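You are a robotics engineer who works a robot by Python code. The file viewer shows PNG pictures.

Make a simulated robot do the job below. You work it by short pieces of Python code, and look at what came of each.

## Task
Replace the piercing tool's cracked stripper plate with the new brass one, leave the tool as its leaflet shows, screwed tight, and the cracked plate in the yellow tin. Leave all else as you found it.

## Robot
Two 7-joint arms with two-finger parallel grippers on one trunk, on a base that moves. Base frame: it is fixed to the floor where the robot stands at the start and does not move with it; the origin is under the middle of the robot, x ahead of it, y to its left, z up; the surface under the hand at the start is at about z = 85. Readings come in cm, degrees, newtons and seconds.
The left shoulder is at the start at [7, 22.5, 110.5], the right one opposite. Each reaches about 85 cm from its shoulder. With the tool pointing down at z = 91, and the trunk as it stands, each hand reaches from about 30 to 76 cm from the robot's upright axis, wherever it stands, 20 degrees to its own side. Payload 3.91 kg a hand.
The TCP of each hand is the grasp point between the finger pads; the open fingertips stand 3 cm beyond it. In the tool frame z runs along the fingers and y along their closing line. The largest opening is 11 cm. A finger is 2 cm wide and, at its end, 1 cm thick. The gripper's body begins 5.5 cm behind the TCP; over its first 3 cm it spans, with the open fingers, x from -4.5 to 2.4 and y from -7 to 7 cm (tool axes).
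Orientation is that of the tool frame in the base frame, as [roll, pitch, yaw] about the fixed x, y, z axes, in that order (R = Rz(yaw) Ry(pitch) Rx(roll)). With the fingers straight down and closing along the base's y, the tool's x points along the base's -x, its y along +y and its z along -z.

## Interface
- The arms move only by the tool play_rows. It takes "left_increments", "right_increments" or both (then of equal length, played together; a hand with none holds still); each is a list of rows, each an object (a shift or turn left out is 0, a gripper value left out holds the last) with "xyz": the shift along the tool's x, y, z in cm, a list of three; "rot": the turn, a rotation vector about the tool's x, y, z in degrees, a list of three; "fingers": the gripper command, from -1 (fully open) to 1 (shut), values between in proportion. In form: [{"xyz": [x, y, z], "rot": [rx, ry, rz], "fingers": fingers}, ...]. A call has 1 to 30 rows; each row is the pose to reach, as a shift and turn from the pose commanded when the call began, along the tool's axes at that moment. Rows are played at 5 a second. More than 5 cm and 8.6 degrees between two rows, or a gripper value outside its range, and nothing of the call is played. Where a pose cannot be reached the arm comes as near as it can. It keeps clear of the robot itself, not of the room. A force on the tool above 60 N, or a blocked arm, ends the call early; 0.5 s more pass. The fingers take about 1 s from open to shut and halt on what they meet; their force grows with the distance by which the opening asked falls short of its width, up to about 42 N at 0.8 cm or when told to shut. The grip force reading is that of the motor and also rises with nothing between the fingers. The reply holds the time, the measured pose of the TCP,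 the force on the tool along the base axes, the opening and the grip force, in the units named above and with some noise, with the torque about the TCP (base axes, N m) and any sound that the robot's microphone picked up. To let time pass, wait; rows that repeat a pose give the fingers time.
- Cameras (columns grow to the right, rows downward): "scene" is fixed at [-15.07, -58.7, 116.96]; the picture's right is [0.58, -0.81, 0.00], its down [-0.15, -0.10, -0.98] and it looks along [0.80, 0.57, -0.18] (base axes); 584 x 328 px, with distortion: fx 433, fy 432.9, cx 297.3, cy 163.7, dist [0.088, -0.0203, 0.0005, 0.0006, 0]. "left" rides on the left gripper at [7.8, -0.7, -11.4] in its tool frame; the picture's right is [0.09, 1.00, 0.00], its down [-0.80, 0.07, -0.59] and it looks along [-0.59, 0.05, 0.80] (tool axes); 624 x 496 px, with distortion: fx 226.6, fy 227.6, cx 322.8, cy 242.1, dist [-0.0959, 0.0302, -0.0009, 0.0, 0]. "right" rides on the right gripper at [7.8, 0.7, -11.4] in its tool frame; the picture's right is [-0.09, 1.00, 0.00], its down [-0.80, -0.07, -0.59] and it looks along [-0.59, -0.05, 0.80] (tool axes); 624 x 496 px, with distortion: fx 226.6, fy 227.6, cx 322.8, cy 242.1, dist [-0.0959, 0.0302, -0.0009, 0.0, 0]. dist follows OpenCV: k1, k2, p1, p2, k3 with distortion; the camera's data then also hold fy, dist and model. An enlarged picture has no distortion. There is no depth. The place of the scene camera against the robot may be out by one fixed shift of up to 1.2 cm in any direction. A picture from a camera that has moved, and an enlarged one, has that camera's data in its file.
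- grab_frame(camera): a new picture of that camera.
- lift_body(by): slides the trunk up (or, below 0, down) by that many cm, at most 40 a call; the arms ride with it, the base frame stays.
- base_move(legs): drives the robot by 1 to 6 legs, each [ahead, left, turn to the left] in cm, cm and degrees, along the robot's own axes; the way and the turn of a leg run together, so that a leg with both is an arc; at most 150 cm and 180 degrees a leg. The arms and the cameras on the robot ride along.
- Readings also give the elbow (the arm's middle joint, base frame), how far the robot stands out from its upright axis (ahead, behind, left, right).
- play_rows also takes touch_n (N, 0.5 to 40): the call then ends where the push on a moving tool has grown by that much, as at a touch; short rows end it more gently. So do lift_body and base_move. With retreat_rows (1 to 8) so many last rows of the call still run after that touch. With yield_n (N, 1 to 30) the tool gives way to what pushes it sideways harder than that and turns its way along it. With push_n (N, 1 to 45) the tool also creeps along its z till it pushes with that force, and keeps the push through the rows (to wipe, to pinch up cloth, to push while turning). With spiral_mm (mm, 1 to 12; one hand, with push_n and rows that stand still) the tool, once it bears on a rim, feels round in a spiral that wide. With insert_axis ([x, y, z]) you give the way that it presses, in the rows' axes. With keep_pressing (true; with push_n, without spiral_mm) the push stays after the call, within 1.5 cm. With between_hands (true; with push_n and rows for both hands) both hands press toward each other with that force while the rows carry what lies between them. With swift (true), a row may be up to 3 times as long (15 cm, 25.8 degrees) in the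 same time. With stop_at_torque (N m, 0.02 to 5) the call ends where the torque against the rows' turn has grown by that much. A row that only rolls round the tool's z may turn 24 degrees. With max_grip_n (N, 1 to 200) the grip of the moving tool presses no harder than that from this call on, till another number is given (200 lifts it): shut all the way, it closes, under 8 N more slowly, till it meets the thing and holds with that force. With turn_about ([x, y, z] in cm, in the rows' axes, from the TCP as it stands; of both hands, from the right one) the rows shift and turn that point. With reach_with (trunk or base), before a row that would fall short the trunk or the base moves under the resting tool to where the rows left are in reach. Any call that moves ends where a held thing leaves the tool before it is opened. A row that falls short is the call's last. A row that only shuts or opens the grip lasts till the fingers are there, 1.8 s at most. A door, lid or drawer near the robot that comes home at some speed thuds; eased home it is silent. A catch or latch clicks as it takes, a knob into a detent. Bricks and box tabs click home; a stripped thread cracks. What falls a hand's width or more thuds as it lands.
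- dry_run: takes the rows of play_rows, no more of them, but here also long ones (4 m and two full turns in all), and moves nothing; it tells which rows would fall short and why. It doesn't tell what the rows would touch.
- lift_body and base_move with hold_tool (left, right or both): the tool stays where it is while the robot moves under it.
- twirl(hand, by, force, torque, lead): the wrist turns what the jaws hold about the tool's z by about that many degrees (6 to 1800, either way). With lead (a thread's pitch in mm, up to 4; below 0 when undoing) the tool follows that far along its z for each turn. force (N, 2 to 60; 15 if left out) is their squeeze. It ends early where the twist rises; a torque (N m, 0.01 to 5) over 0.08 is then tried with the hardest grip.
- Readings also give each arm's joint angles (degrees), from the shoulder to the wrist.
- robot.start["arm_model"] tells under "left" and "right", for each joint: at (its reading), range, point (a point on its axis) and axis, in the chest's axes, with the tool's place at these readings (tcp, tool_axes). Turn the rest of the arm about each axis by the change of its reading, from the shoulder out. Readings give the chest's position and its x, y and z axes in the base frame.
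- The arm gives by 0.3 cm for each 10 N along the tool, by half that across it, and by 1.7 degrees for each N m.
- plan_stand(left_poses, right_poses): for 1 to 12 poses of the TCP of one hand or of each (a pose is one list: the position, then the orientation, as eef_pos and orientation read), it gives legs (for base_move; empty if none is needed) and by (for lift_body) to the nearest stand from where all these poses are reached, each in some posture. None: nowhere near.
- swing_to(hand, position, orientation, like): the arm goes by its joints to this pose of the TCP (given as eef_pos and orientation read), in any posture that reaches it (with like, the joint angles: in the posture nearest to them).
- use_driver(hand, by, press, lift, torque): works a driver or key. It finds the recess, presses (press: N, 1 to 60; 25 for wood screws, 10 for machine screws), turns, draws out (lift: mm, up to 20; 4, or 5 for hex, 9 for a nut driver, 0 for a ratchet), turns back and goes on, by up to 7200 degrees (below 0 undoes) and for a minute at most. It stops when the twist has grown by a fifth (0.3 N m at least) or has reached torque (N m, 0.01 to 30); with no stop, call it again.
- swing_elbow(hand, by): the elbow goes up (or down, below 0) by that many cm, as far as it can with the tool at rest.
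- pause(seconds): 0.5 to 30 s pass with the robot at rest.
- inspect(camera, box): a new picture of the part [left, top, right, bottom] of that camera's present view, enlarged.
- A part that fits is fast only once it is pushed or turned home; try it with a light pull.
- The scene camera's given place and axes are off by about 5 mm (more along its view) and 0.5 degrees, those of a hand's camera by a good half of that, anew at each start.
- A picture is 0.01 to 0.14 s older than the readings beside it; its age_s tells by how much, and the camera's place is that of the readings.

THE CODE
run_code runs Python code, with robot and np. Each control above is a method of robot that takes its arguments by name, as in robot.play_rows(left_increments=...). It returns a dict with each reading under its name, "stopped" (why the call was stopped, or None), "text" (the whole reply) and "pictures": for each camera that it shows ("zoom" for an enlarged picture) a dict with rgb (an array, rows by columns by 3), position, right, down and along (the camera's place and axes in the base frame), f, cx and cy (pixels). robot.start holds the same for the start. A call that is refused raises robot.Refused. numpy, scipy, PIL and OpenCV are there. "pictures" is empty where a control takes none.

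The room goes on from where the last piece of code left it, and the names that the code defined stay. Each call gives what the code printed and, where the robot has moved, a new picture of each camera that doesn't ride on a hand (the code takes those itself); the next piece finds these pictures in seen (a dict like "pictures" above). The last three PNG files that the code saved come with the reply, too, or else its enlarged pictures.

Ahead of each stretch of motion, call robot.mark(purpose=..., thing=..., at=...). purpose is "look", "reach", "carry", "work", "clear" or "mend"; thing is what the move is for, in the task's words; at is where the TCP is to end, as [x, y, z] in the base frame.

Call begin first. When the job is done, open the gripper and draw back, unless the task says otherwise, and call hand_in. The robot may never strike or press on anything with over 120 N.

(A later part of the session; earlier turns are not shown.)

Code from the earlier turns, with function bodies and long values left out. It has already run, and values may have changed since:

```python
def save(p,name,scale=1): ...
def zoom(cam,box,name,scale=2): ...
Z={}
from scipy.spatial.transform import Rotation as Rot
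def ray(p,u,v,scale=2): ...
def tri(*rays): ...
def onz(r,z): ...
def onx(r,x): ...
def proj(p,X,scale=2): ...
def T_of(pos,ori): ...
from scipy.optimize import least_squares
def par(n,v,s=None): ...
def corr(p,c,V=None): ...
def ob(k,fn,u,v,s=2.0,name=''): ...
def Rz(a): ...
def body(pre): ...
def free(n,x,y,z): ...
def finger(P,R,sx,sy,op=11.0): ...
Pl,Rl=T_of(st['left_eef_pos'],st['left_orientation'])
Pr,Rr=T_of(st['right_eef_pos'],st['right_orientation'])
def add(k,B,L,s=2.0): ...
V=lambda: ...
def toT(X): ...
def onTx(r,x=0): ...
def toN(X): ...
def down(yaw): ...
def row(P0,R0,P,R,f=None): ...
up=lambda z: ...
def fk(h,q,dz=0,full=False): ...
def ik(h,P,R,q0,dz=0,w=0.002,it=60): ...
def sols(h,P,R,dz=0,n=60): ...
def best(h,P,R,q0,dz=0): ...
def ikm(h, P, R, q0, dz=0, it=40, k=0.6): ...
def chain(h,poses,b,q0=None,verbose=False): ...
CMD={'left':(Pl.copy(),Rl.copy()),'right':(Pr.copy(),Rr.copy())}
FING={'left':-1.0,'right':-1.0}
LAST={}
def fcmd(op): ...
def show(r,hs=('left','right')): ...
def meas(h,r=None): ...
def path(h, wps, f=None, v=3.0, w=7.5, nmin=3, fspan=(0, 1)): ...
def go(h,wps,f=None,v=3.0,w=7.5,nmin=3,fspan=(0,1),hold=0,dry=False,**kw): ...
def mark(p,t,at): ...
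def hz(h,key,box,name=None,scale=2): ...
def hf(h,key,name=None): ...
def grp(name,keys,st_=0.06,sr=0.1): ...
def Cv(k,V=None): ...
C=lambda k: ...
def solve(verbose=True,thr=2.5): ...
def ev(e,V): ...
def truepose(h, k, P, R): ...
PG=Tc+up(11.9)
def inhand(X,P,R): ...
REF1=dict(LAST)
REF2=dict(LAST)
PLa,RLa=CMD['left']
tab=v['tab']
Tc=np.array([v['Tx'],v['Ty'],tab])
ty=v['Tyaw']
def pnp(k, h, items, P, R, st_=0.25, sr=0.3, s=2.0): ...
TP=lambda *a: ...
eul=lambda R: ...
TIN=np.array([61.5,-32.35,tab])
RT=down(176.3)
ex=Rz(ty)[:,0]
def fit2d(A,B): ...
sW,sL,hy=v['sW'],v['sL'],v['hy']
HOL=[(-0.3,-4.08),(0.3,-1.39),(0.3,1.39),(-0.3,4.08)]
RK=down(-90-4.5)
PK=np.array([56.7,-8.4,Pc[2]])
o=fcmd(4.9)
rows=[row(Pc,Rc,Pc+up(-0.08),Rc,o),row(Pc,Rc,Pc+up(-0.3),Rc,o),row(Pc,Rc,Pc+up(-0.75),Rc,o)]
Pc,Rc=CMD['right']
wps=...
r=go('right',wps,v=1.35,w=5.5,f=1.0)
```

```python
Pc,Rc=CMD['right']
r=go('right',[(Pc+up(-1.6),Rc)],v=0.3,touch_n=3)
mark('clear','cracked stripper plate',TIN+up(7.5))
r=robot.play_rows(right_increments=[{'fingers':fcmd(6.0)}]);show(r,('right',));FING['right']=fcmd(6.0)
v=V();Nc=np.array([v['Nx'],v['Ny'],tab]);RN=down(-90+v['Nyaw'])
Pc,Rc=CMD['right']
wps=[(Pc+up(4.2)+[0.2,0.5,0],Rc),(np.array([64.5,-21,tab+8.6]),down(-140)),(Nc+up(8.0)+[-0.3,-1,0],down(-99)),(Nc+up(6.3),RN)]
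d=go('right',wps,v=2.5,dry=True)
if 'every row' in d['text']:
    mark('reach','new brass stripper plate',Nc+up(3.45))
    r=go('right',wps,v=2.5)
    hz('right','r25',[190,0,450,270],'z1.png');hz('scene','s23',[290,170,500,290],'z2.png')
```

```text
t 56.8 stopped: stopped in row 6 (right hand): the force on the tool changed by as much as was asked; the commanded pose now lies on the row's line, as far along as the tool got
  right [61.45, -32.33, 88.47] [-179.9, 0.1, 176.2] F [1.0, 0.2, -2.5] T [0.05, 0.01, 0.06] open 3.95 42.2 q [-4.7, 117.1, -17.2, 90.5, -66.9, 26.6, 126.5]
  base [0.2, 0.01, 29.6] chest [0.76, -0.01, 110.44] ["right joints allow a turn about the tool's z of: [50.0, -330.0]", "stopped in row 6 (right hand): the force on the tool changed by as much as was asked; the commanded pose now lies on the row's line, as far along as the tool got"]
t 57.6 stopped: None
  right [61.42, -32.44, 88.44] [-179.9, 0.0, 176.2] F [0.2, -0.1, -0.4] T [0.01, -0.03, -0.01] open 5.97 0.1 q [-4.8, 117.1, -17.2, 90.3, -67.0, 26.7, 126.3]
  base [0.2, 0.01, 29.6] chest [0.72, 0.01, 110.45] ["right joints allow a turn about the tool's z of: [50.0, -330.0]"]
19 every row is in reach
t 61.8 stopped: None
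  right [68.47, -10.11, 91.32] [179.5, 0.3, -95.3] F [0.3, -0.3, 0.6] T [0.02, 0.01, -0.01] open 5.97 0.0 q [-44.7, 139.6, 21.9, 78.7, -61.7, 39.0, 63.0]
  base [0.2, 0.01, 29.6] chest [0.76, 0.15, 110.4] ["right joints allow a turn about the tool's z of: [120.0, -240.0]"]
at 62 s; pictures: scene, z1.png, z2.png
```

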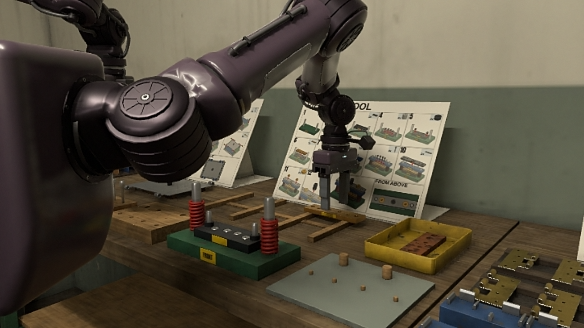

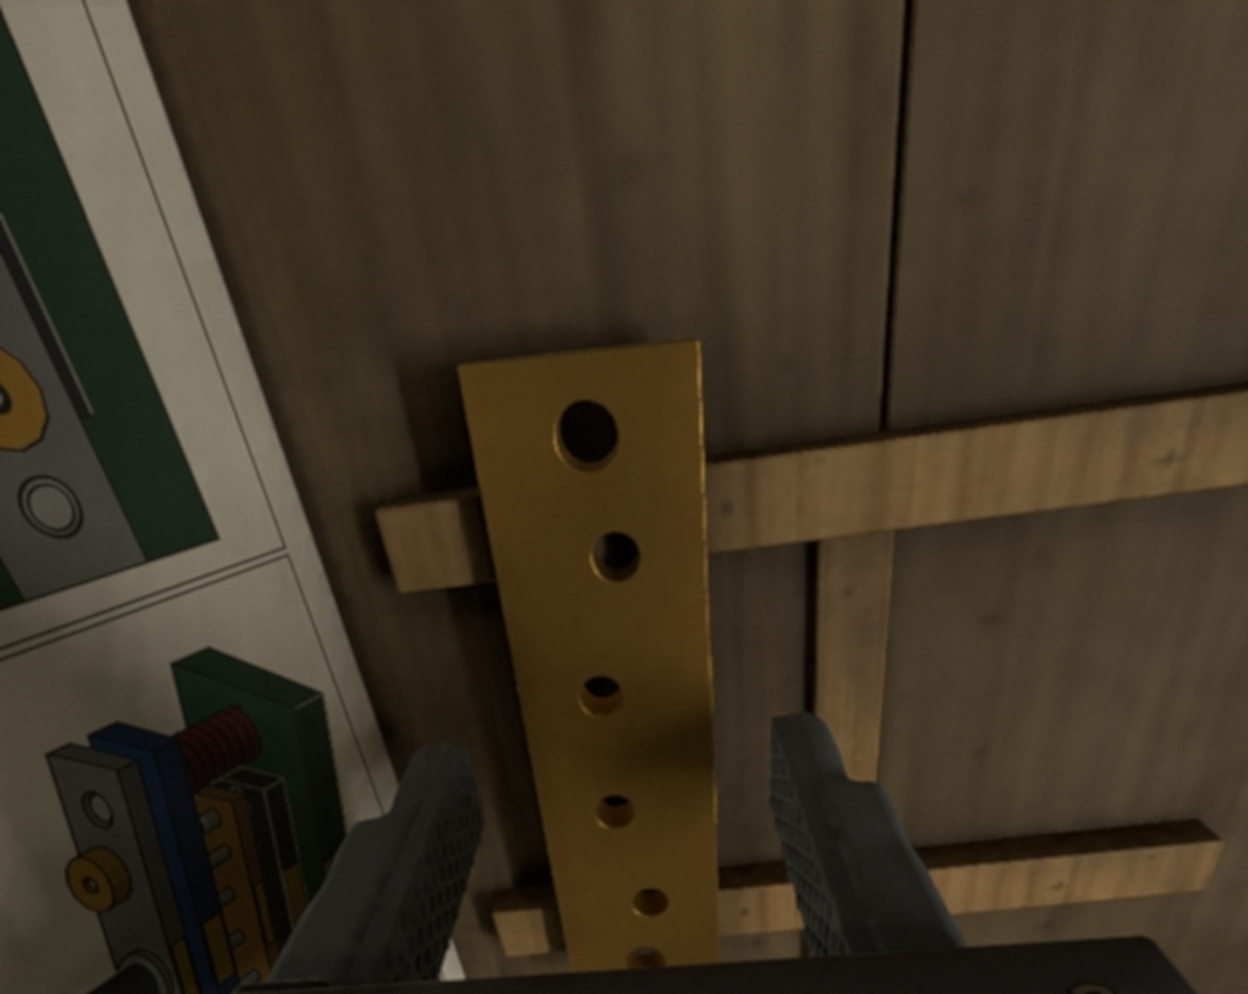

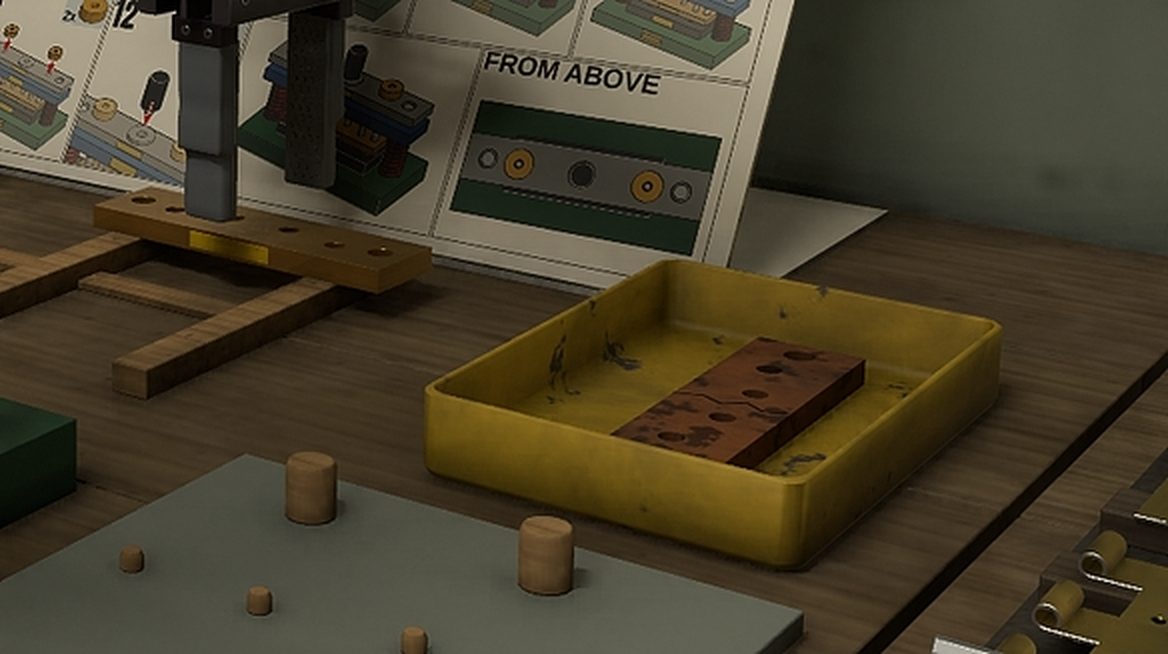

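```python
def hand_of(k,h='right'):
    # nominal hand pose that belongs to picture k
    p=Z[k];Rc=np.stack([p['right'],p['down'],p['along']],1)
    Rh=Rc@CAMR[h].T;u,_,vt=np.linalg.svd(Rh);Rh=u@vt
    return p['position']-Rh@CAMP[h],Rh
CAMR={};CAMP={}
for h,k,P,R in (('right','r0',Pr,Rr),('left','l0',Pl,Rl)):
    p=Z[k];CAMR[h]=R.T@np.stack([p['right'],p['down'],p['along']],1);CAMP[h]=R.T@(p['position']-P)
print(CAMP)
FE={'cB':(sW,-sL),'cF':(-sW,-sL),'d0':(0,-hy),'h0':HOL[0],'h1':HOL[1],'h2':HOL[2],'h3':HOL[3],'d1':(0,hy)}
R_ph=down(-90).T   # plate axes in hand axes, nominal
def plate_in_hand(k,feat,tilt=0.4):
    Ph,Rh=hand_of(k);c=corr(Z[k],'right')
    X=np.array([[*FE[n],0] for n in feat]);uv=np.array(list(feat.values()),float)
    def f(x):
        R=R_ph@Rot.from_rotvec(np.radians(x[3:])).as_matrix()
        return np.r_[(proj(c,(X@R.T+x[:3])@Rh.T+Ph)-uv).ravel()/1.5,x[3]/tilt,x[4]/tilt]
    r=least_squares(f,[0,0,2.5,0,0,0]);print(k,'plate top centre in hand',r.x[:3],'rot',r.x[3:],'px',np.abs(r.fun[:-2]).max()*1.5)
    return r.x[:3],R_ph@Rot.from_rotvec(np.radians(r.x[3:])).as_matrix()
plate_in_hand('r20',dict(cB=(431,350),cF=(713,320),d0=(581,431),h0=(615,570),h1=(597,725),h2=(613,852),h3=(651,948)))
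plate_in_hand('r12',dict(cB=(431,349),cF=(714,320),d0=(582,432),h0=(615,570),h1=(597,726),h2=(613,852),h3=(650,950)))
plate_in_hand('r23',dict(cB=(417,352),cF=(718,321),d0=(577,440),h0=(614,586),h1=(595,747),h2=(612,876)))
pn,Rn=plate_in_hand('r25',dict(cB=(458,365),cF=(701,341),d0=(586,436),h0=(614,556),h1=(601,695),h2=(615,811),h3=(650,902)))
```

```text
{'right': array([  7.82,   0.71, -11.28]), 'left': array([  7.99,  -0.68, -11.49])}
r20 plate top centre in hand [ 0.03 -0.    2.19] rot [ 0.09 -0.01 -0.12] px 1.008540463410668
r12 plate top centre in hand [ 0.03 -0.01  2.15] rot [ 0.12 -0.01 -0.27] px 0.8616965213154799
r23 plate top centre in hand [ 0.03 -0.01  1.31] rot [ 0.02  0.01 -0.12] px 0.6218844288356422
r25 plate top centre in hand [-0.25 -0.05  4.27] rot [-0.03  0.02 -0.  ] px 2.0157550056619584
at 62 s; pictures: none, as the robot has not moved
```

```python
Pc,Rc=CMD['right'];Pn=Pc+Rc@np.array([-0.1,-0.05,2.78])
r=go('right',[(Pn,Rc)],v=1.0)
r=robot.play_rows(right_increments=[{'fingers':1.0}],max_grip_n=200);show(r,('right',));FING['right']=1.0
hz('right','r26',[190,0,450,270],'z1.png');
```

```text
t 63.2 stopped: None
  right [68.45, -9.85, 88.44] [179.6, 0.3, -95.3] F [-0.4, 1.4, -0.4] T [-0.03, 0.01, -0.01] open 5.97 0.0 q [-48.0, 138.7, 22.6, 79.1, -58.9, 36.5, 64.8]
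  base [0.2, 0.01, 29.6] chest [0.74, 0.12, 110.4] ["right joints allow a turn about the tool's z of: [120.0, -240.0]"]
t 64.2 stopped: None
  right [68.42, -9.8, 88.46] [179.9, 0.2, -95.4] F [-0.4, -0.3, 0.7] T [-0.23, -0.05, -0.04] open 3.94 41.8 q [-47.8, 138.6, 22.7, 79.5, -58.8, 36.0, 65.0]
  base [0.2, 0.01, 29.6] chest [0.74, 0.13, 110.4] ["right joints allow a turn about the tool's z of: [120.0, -240.0]"]
at 64 s; pictures: scene, z1.png
```

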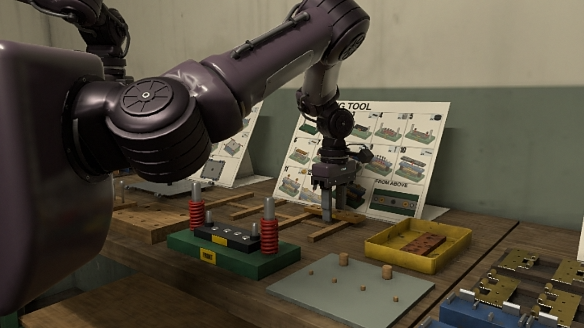

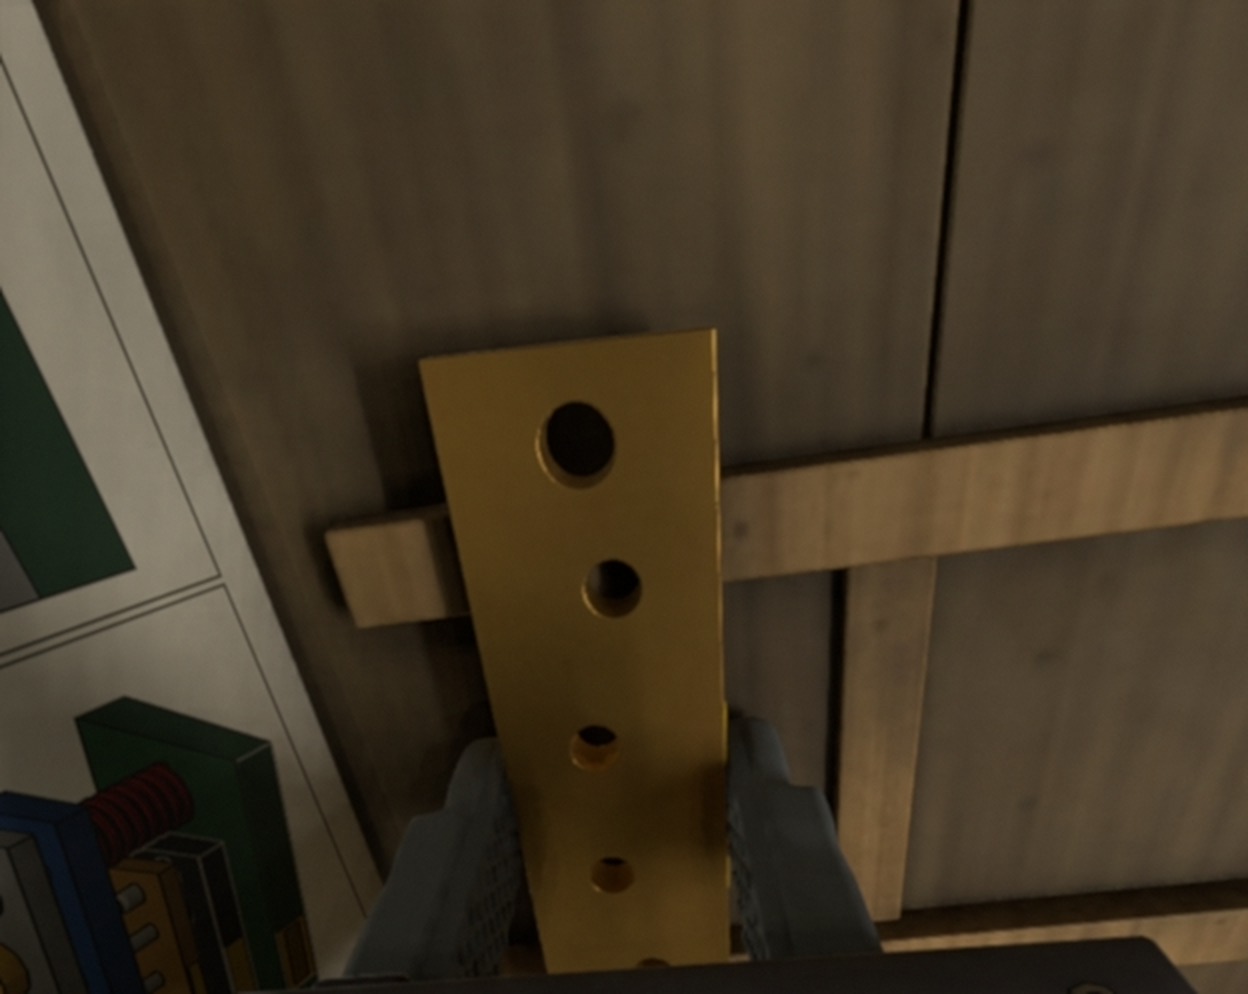

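```python
pn,Rn=plate_in_hand('r26',dict(cB=(419,360),cF=(716,328),d0=(576,445),h0=(612,589),h1=(594,747),h2=(612,875)))
def hand_for(zb):
    # hand pose that puts the plate's underside zb over the table, square on the dowels
    Rp=Rz(ty);Rh=Rp@Rn.T
    return Tc+up(zb+0.99)-Rh@pn,Rh
Ph,Rh=hand_for(7.6);print(Ph,eul(Rh))
Pc,Rc=CMD['right']
wps=[(Pc+up(2.0)+[-0.5,0,0],Rc),(np.array([60,-7.5,tab+7.5]),down(-94.5)),(Ph+ex*8+up(1.6),Rh),(Ph+ex*1.2+up(1.6),Rh),(Ph,Rh)]
d=go('right',wps,v=1.45,dry=True)
if 'every row' in d['text']:
    mark('carry','new brass stripper plate',hand_for(4.83)[0])
    r=go('right',wps,v=1.45,f=1.0)
    hz('right','r27',[190,0,450,270],'z1.png');hz('scene','s24',[170,170,300,260],'z2.png');hz('right','r28',[280,85,340,135],'z3.png',1)
```

```text
r26 plate top centre in hand [-0.05 -0.03  1.46] rot [-0.03  0.03 -0.06] px 0.9424004392068355
[40.35 -4.58 95.05] [-179.97    0.03  -93.5 ]
25 every row is in reach
t 69.6 stopped: None
  right [40.52, -4.63, 95.08] [179.6, 0.2, -93.5] F [0.7, 0.1, -4.4] T [0.01, -0.01, -0.02] open 3.94 41.9 q [-15.1, 125.9, 34.4, 140.2, -69.5, 32.4, 105.2]
  base [0.2, 0.01, 29.6] chest [0.57, 0.12, 110.29] ["right joints allow a turn about the tool's z of: [60.0, -280.0]"]
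at 70 s; pictures: scene, z1.png, z2.png, z3.png
```

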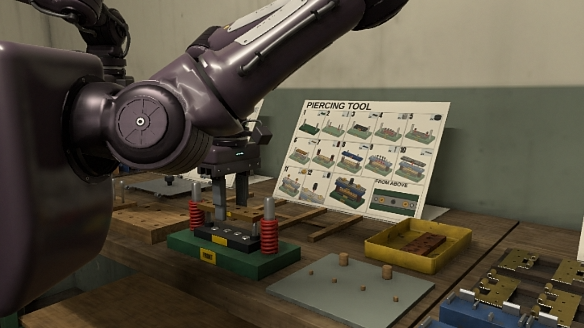

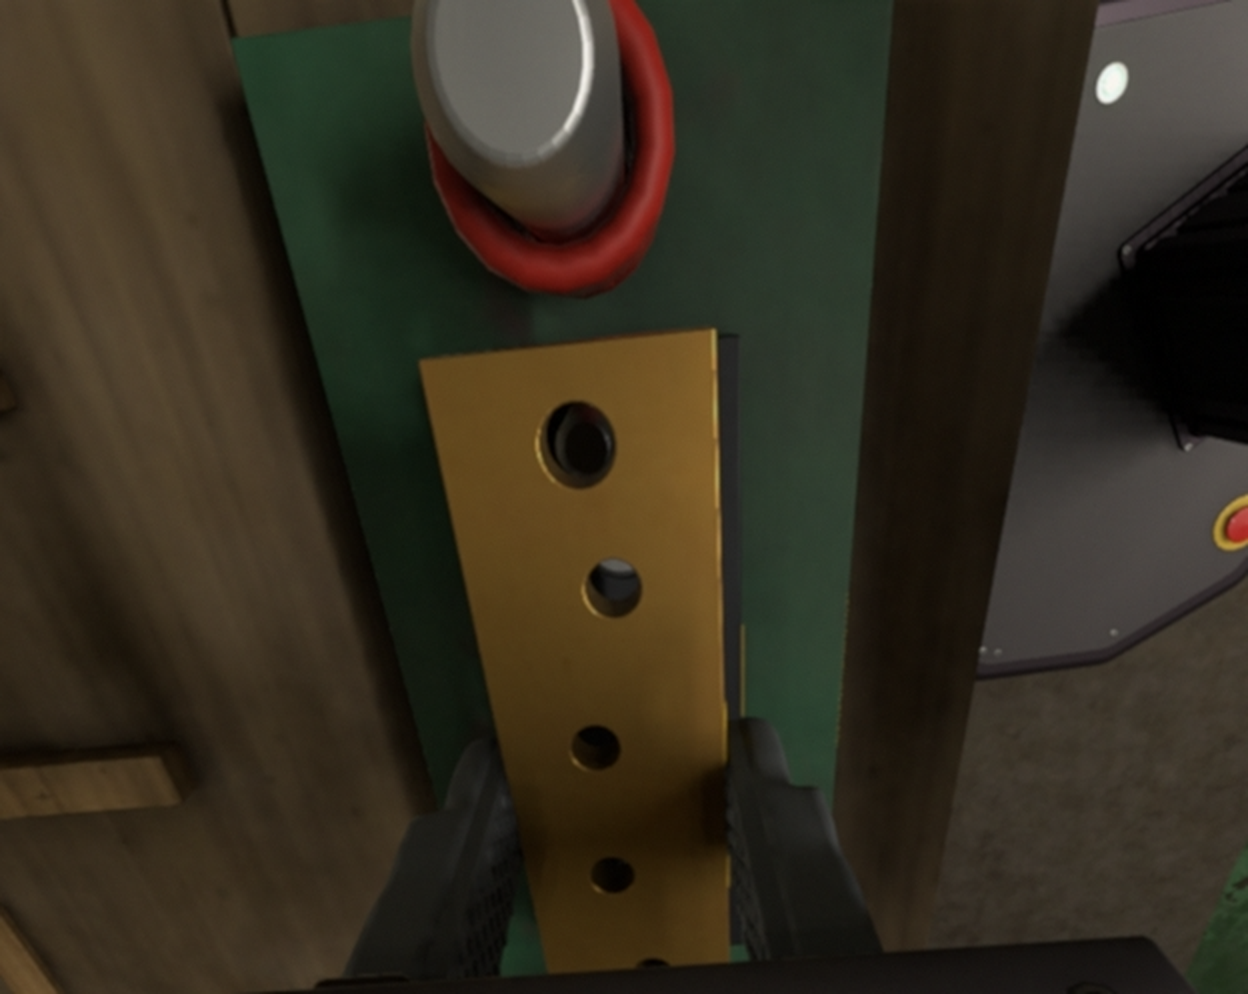

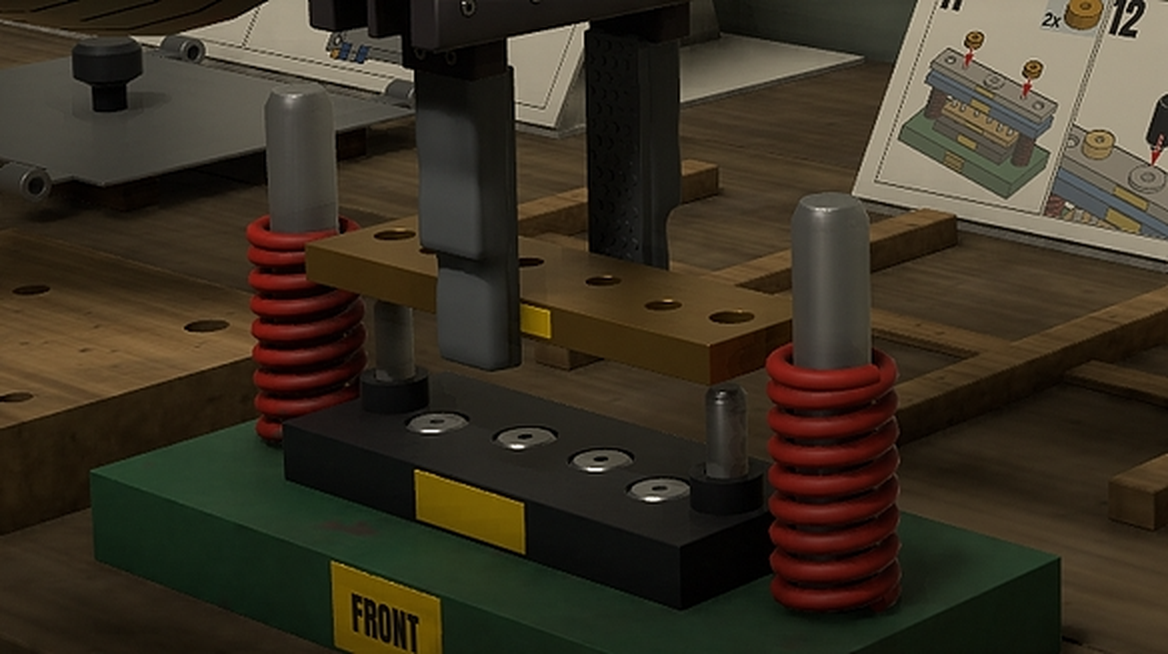

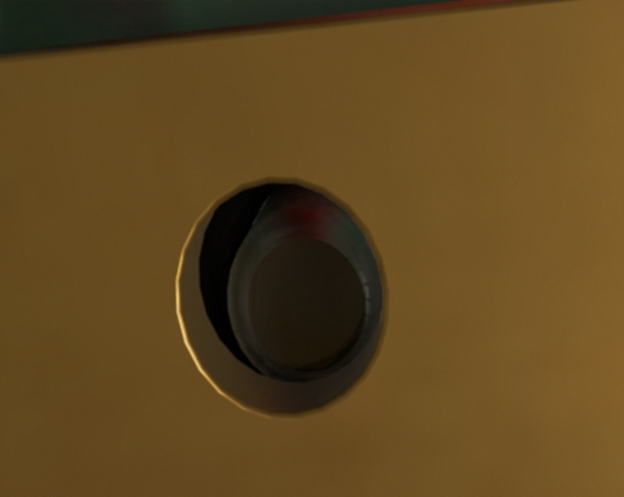

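```python
P9,R9=hand_of('r27')
uv=proj(corr(Z['r27'],'right'),onz(ray(corr(Z['r28'],'right'),307,302,1),tab+6.95))[0];print(uv)
Pt,Rt,cc=pnp('r27','right',[(TP('bW','-bL','bH'),232,39),(TP('-dW','-dL','dH'),739,335),(TP('-dW','dL','dH'),747,944),(TP(0,'-hy','dz_'),*uv)],P9,R9,0.15,0.15)
def plate_pts(Pt,Rt,pts): return np.array([toT(Pt+Rt@(pn+Rn@np.array(p))) for p in pts])
print(eul(Rt));print(plate_pts(Pt,Rt,[(0,-hy,-0.99),(0,hy,-0.99)]))
X=[Pt+Rt@(pn+Rn@np.array(p)) for p in [(0,-hy,0),(0,hy,0),(-sW,-sL,0),(-sW,sL,0)]]
print(proj(C('s24'),X),'seen (731,316),(394,234),(709,346),(307,246)')
print(proj(C('s24'),[TP(0,'-hy','dz_'),TP(0,'hy','dz_')]),'seen (725,388)')
```

```text
[586.82 446.85]
pnp corr [ 0.13 -0.15 -0.05 -0.06 -0.09 -0.09] max px 3.8549327103490896
[179.63   0.07 -93.55]
[[ 0.07 -6.31  7.65]
 [ 0.08  5.84  7.66]]
[[733.34 318.82]
 [397.84 235.86]
 [709.67 347.01]
 [308.14 243.99]] seen (731,316),(394,234),(709,346),(307,246)
[[725.6  387.94]
 [392.12 299.48]] seen (725,388)
at 70 s; pictures: none, as the robot has not moved
```

```python
Pc,Rc=CMD['right'];Pn=Pc+Rz(ty)@np.array([-0.07,0.21,-0.5])
r=go('right',[(Pn,Rc)],v=0.3,f=1.0)
hz('right','r29',[190,0,450,270],'z1.png');hz('scene','s25',[170,170,300,260],'z2.png');hz('right','r30',[280,85,340,135],'z3.png',1);
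```

```text
t 70.7 stopped: None
  right [40.25, -4.56, 94.54] [179.6, 0.2, -93.5] F [0.7, 0.1, -4.1] T [0.02, 0.01, 0.0] open 3.94 42.2 q [-16.0, 126.2, 34.4, 140.5, -68.7, 31.5, 106.0]
  base [0.2, 0.01, 29.6] chest [0.57, 0.13, 110.29] ["right joints allow a turn about the tool's z of: [60.0, -280.0]"]
at 71 s; pictures: scene, z1.png, z2.png, z3.png
```

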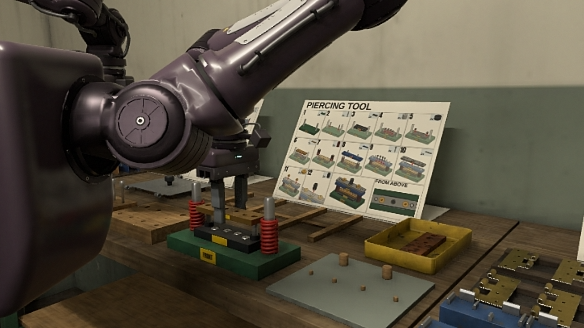

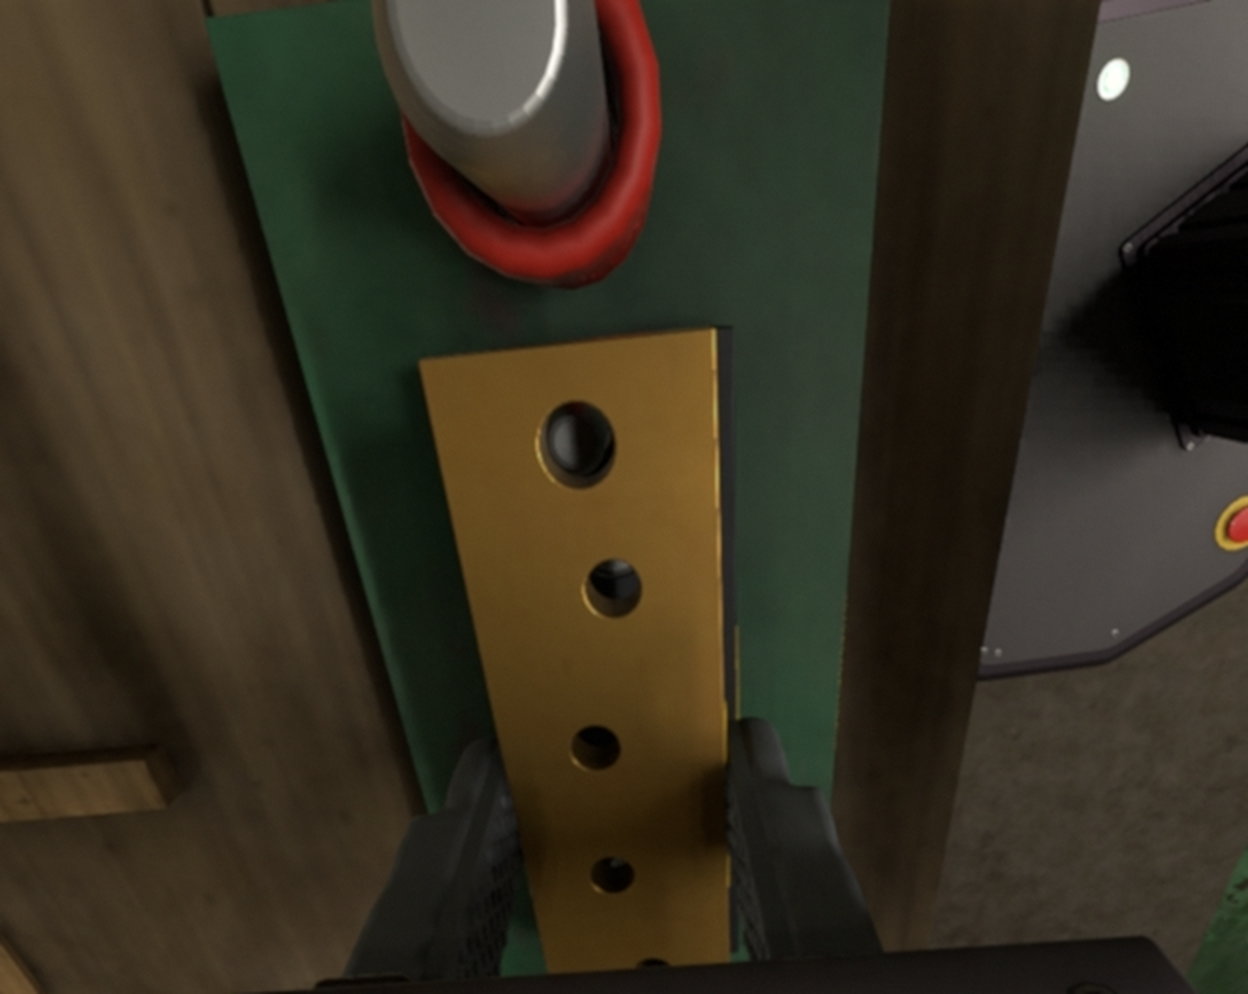

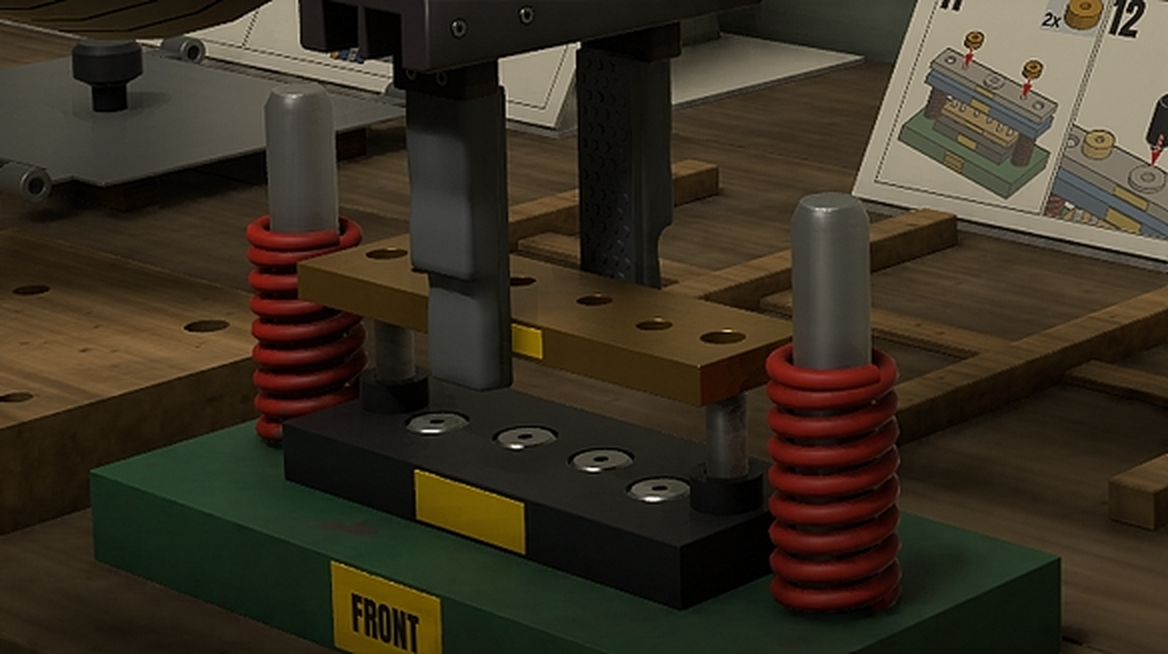

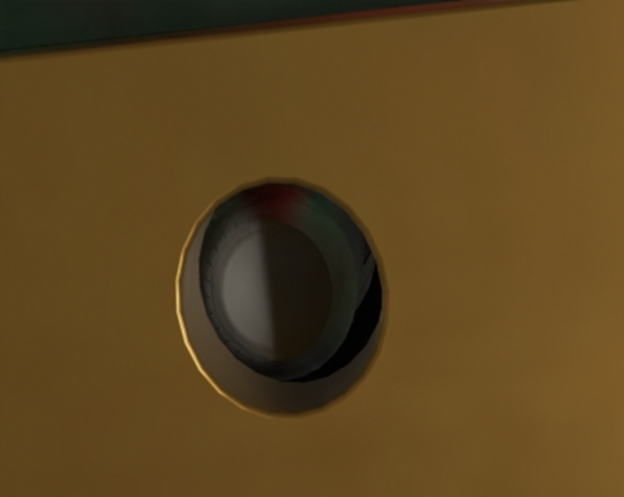

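```python
Pc,Rc=CMD['right'];Pn=Pc+Rz(ty)@np.array([0.07,0.04,0])
r=go('right',[(Pn+up(-0.25),Rc),(Pn+up(-2.6),Rc)],v=0.22,f=1.0,touch_n=7)
hz('right','r31',[190,0,450,270],'z1.png');hz('scene','s26',[170,170,300,260],'z2.png');
```

```text
t 73.7 stopped: None
  right [40.37, -4.55, 92.15] [179.9, 0.3, -93.5] F [-0.2, -0.5, 0.5] T [-0.11, -0.01, -0.04] open 3.94 41.9 q [-19.8, 126.5, 32.6, 140.9, -66.1, 26.3, 106.6]
  base [0.2, 0.01, 29.6] chest [0.53, 0.15, 110.3] ["right joints allow a turn about the tool's z of: [60.0, -280.0]"]
at 74 s; pictures: scene, z1.png, z2.png
```

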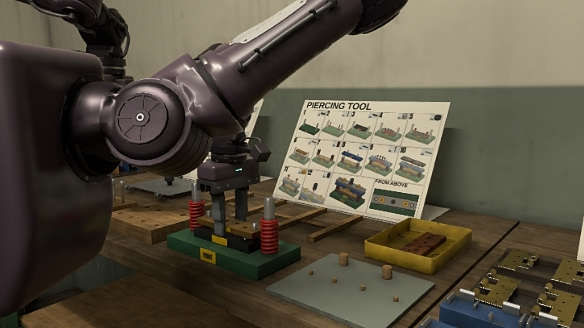

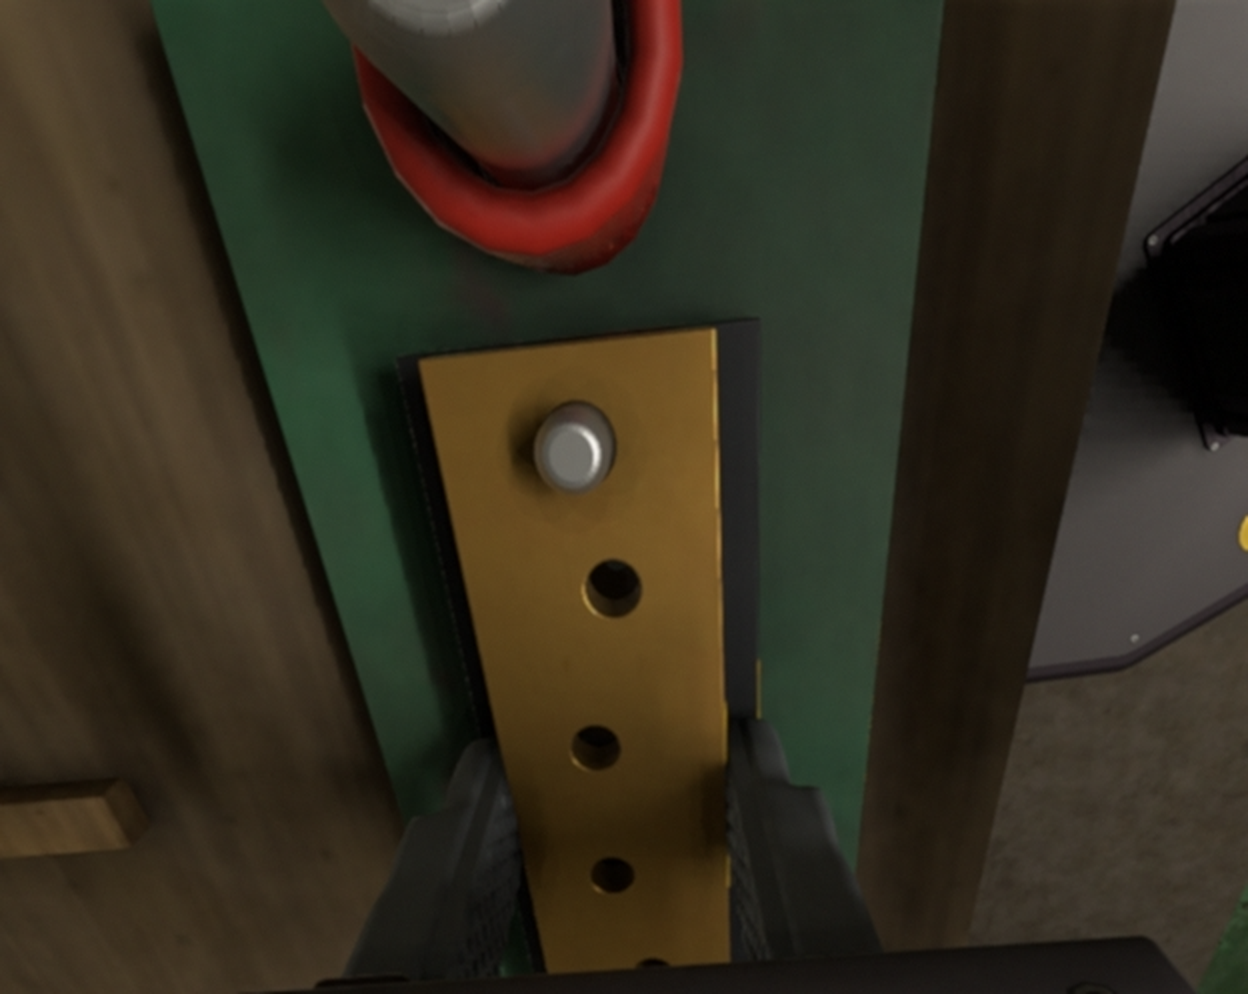

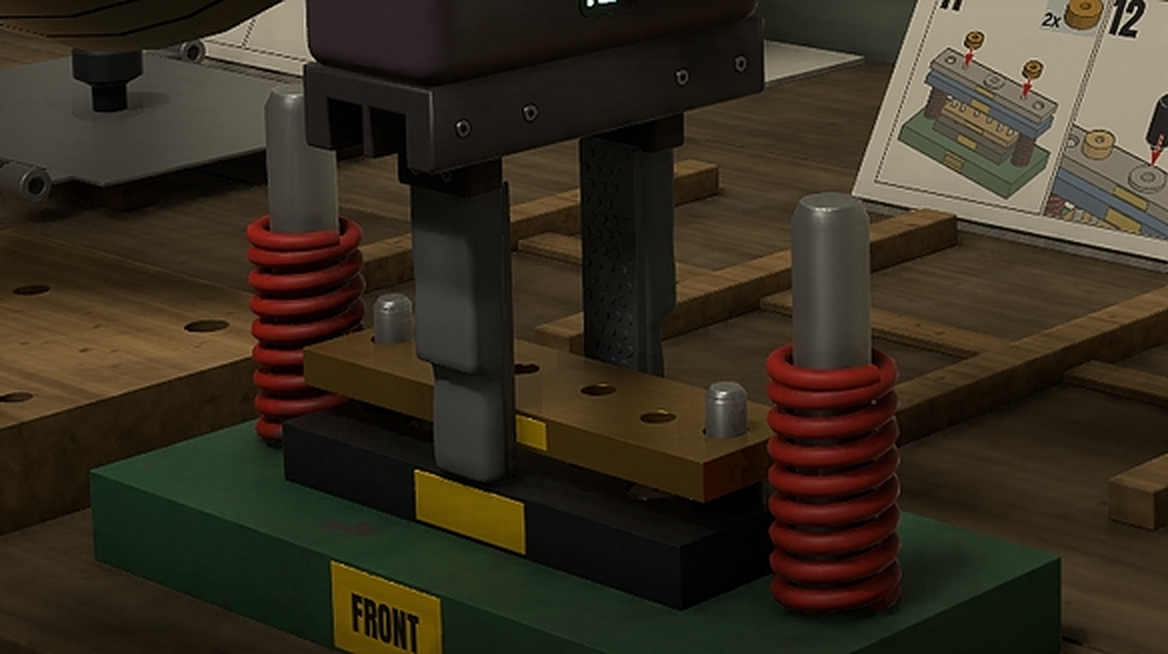

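```python
PRup=np.array([42.0,-5.5,111.5])
mark('clear','new brass stripper plate',PRup)
r=robot.play_rows(right_increments=[{'fingers':fcmd(5.8)}]);show(r,('right',));FING['right']=fcmd(5.8)
Pc,Rc=CMD['right']
rr=path('right',[(Pc+up(5),Rc),(PRup,Rc)],v=2.6,f=-1.0,fspan=(0.35,1))
rl=path('left',[(PLa,RLa)],v=1.3)
rl=[{'xyz':[0,0,0]}]*(len(rr)-len(rl))+rl;print(len(rr),len(rl))
d=robot.dry_run(left_increments=rl,right_increments=rr);print(d['text'])
if 'every row' in d['text']:
    r=robot.play_rows(left_increments=rl,right_increments=rr);show(r)
    CMD['left']=(PLa,RLa);CMD['right']=(PRup,Rc);FING['right']=-1.0
    hz('right','r32',[220,40,420,270],'z1.png');hz('scene','s27',[170,170,300,260],'z2.png')
```

```text
t 75.3 stopped: None
  right [40.41, -4.59, 92.14] [179.8, 0.4, -93.4] F [-0.1, -1.3, 0.2] T [0.03, 0.02, -0.03] open 5.74 0.1 q [-19.7, 126.3, 32.4, 140.8, -66.1, 26.3, 106.3]
  base [0.2, 0.01, 29.6] chest [0.54, 0.13, 110.3] ["right joints allow a turn about the tool's z of: [60.0, -280.0]"]
10 10
every row is in reach
t 78.4 stopped: None
  left [37.36, 15.66, 107.27] [-179.8, 0.6, 115.9] F [-0.5, -0.4, -27.2] T [-0.05, -0.09, 0.02] open 4.59 42.0 q [150.4, 2.7, -115.1, 95.8, -59.9, 57.7, 91.8]
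  right [42.13, -5.79, 111.42] [179.9, 0.4, -93.3] F [-0.6, 0.2, 0.0] T [0.04, 0.01, 0.01] open 11.01 0.1 q [6.8, 143.1, 29.6, 122.3, -78.2, 62.0, 84.7]
  base [0.2, 0.01, 29.6] chest [0.53, 0.08, 110.31] ["left joints allow a turn about the tool's z of: [300.0, -90.0]", "right joints allow a turn about the tool's z of: [80.0, -260.0]"]
at 78 s; pictures: scene, z1.png, z2.png
```

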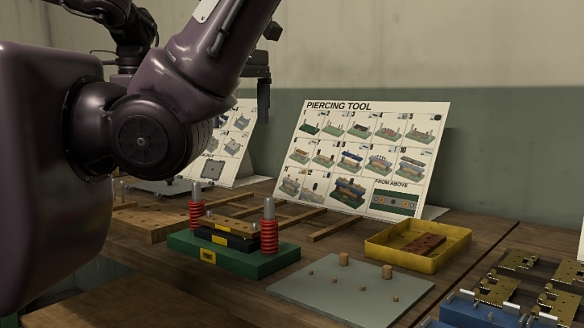

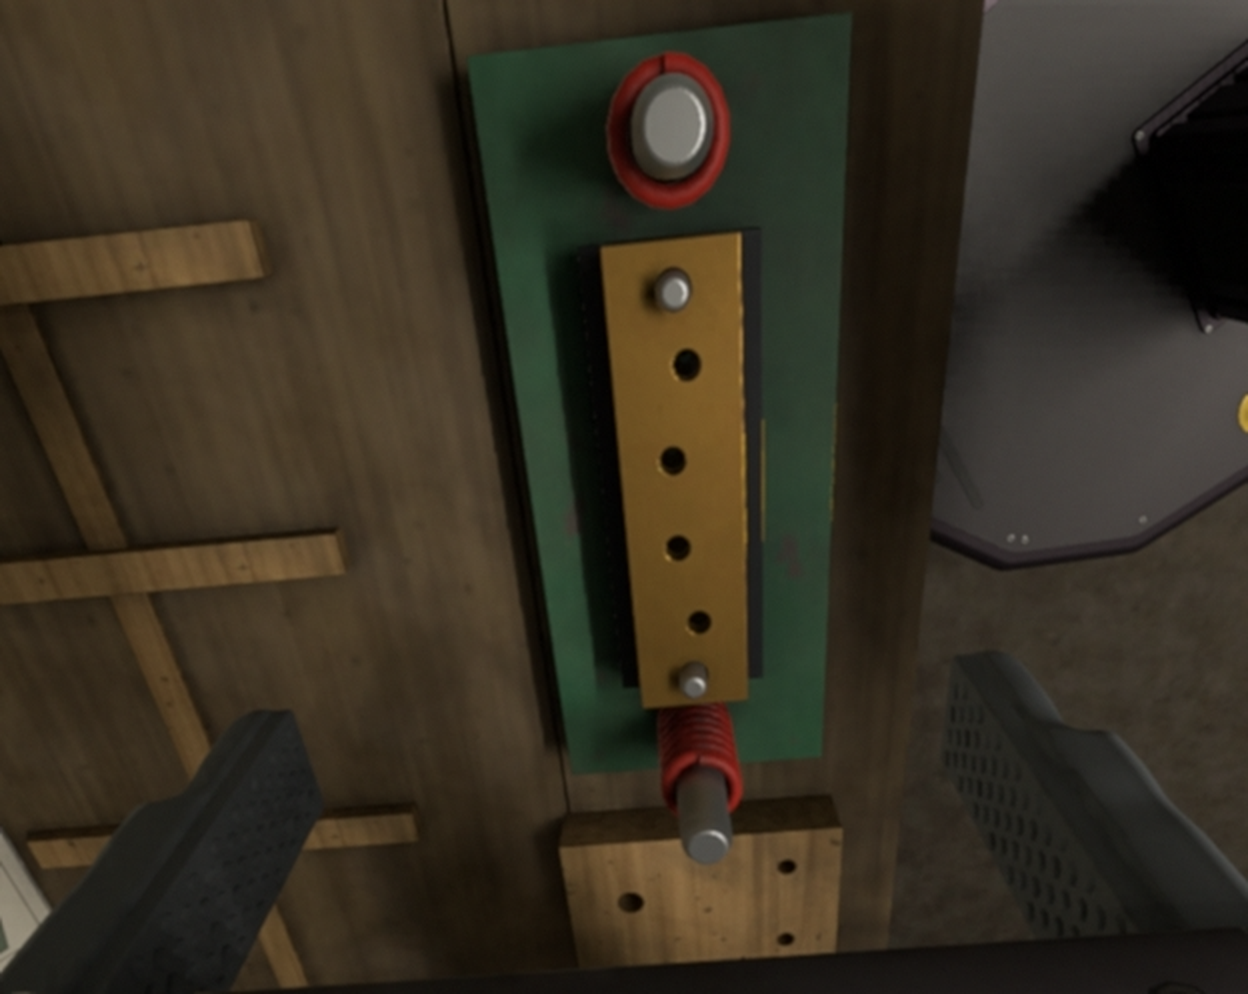

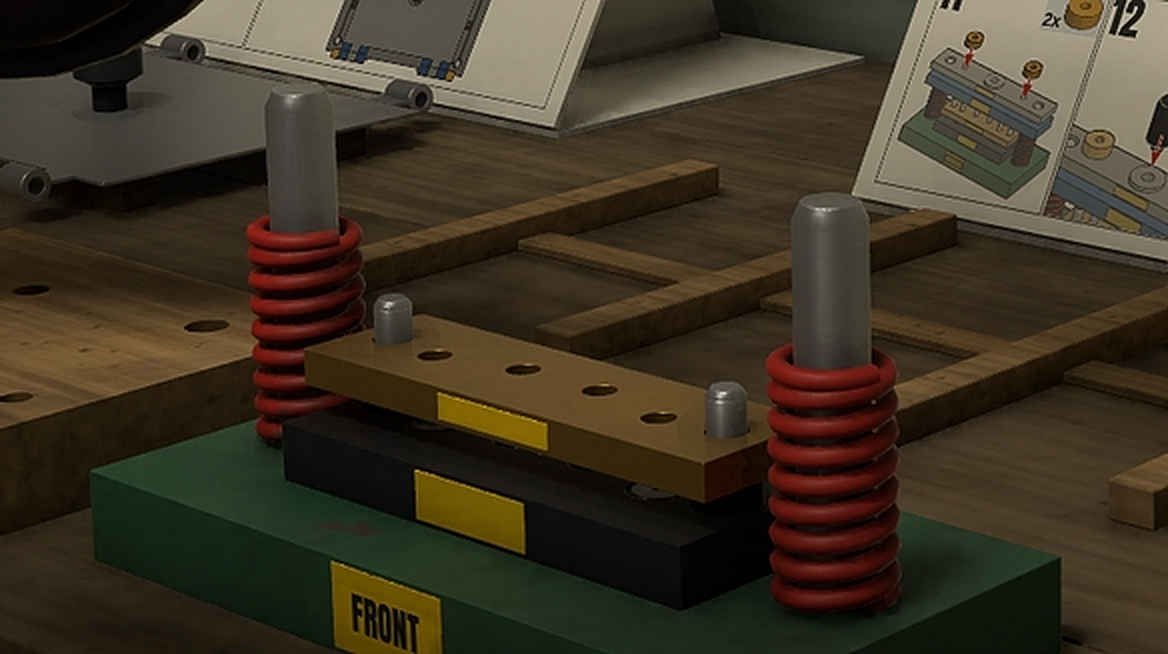

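```python
mark('carry','upper half of the piercing tool',PG)
r=robot.base_move(legs=[[0,0,-29.8]]);show(r)
CMD['left']=meas('left');CMD['right']=meas('right')
print(REF2['left_eef_pos'],REF2['left_orientation'],REF1['left_eef_pos'],REF1['left_orientation'])
hf('left','l15','z1.png');hz('scene','s28',[160,110,310,260],'z2.png');hf('right','r33','z3.png');
```

```text
t 80.4 stopped: None
  left [40.22, -4.77, 107.29] [-179.9, 0.5, 86.1] F [0.3, -0.6, -27.2] T [-0.09, 0.02, 0.01] open 4.59 42.0 q [150.4, 2.7, -115.1, 95.8, -59.9, 57.7, 91.8]
  right [33.78, -25.91, 111.44] [179.8, 0.3, -123.4] F [0.1, 0.0, -0.6] T [0.02, -0.04, 0.03] open 11.01 0.1 q [6.8, 143.0, 29.7, 122.4, -78.2, 62.0, 84.8]
  base [0.27, 0.09, -0.2] chest [0.67, -0.04, 110.32] []
[40.33, -4.79, 106.99] [-179.9, 0.4, 86.1] [40.18, -4.81, 99.65] [-179.9, 0.3, 86.3]
at 81 s; pictures: scene, z1.png, z2.png, z3.png
```

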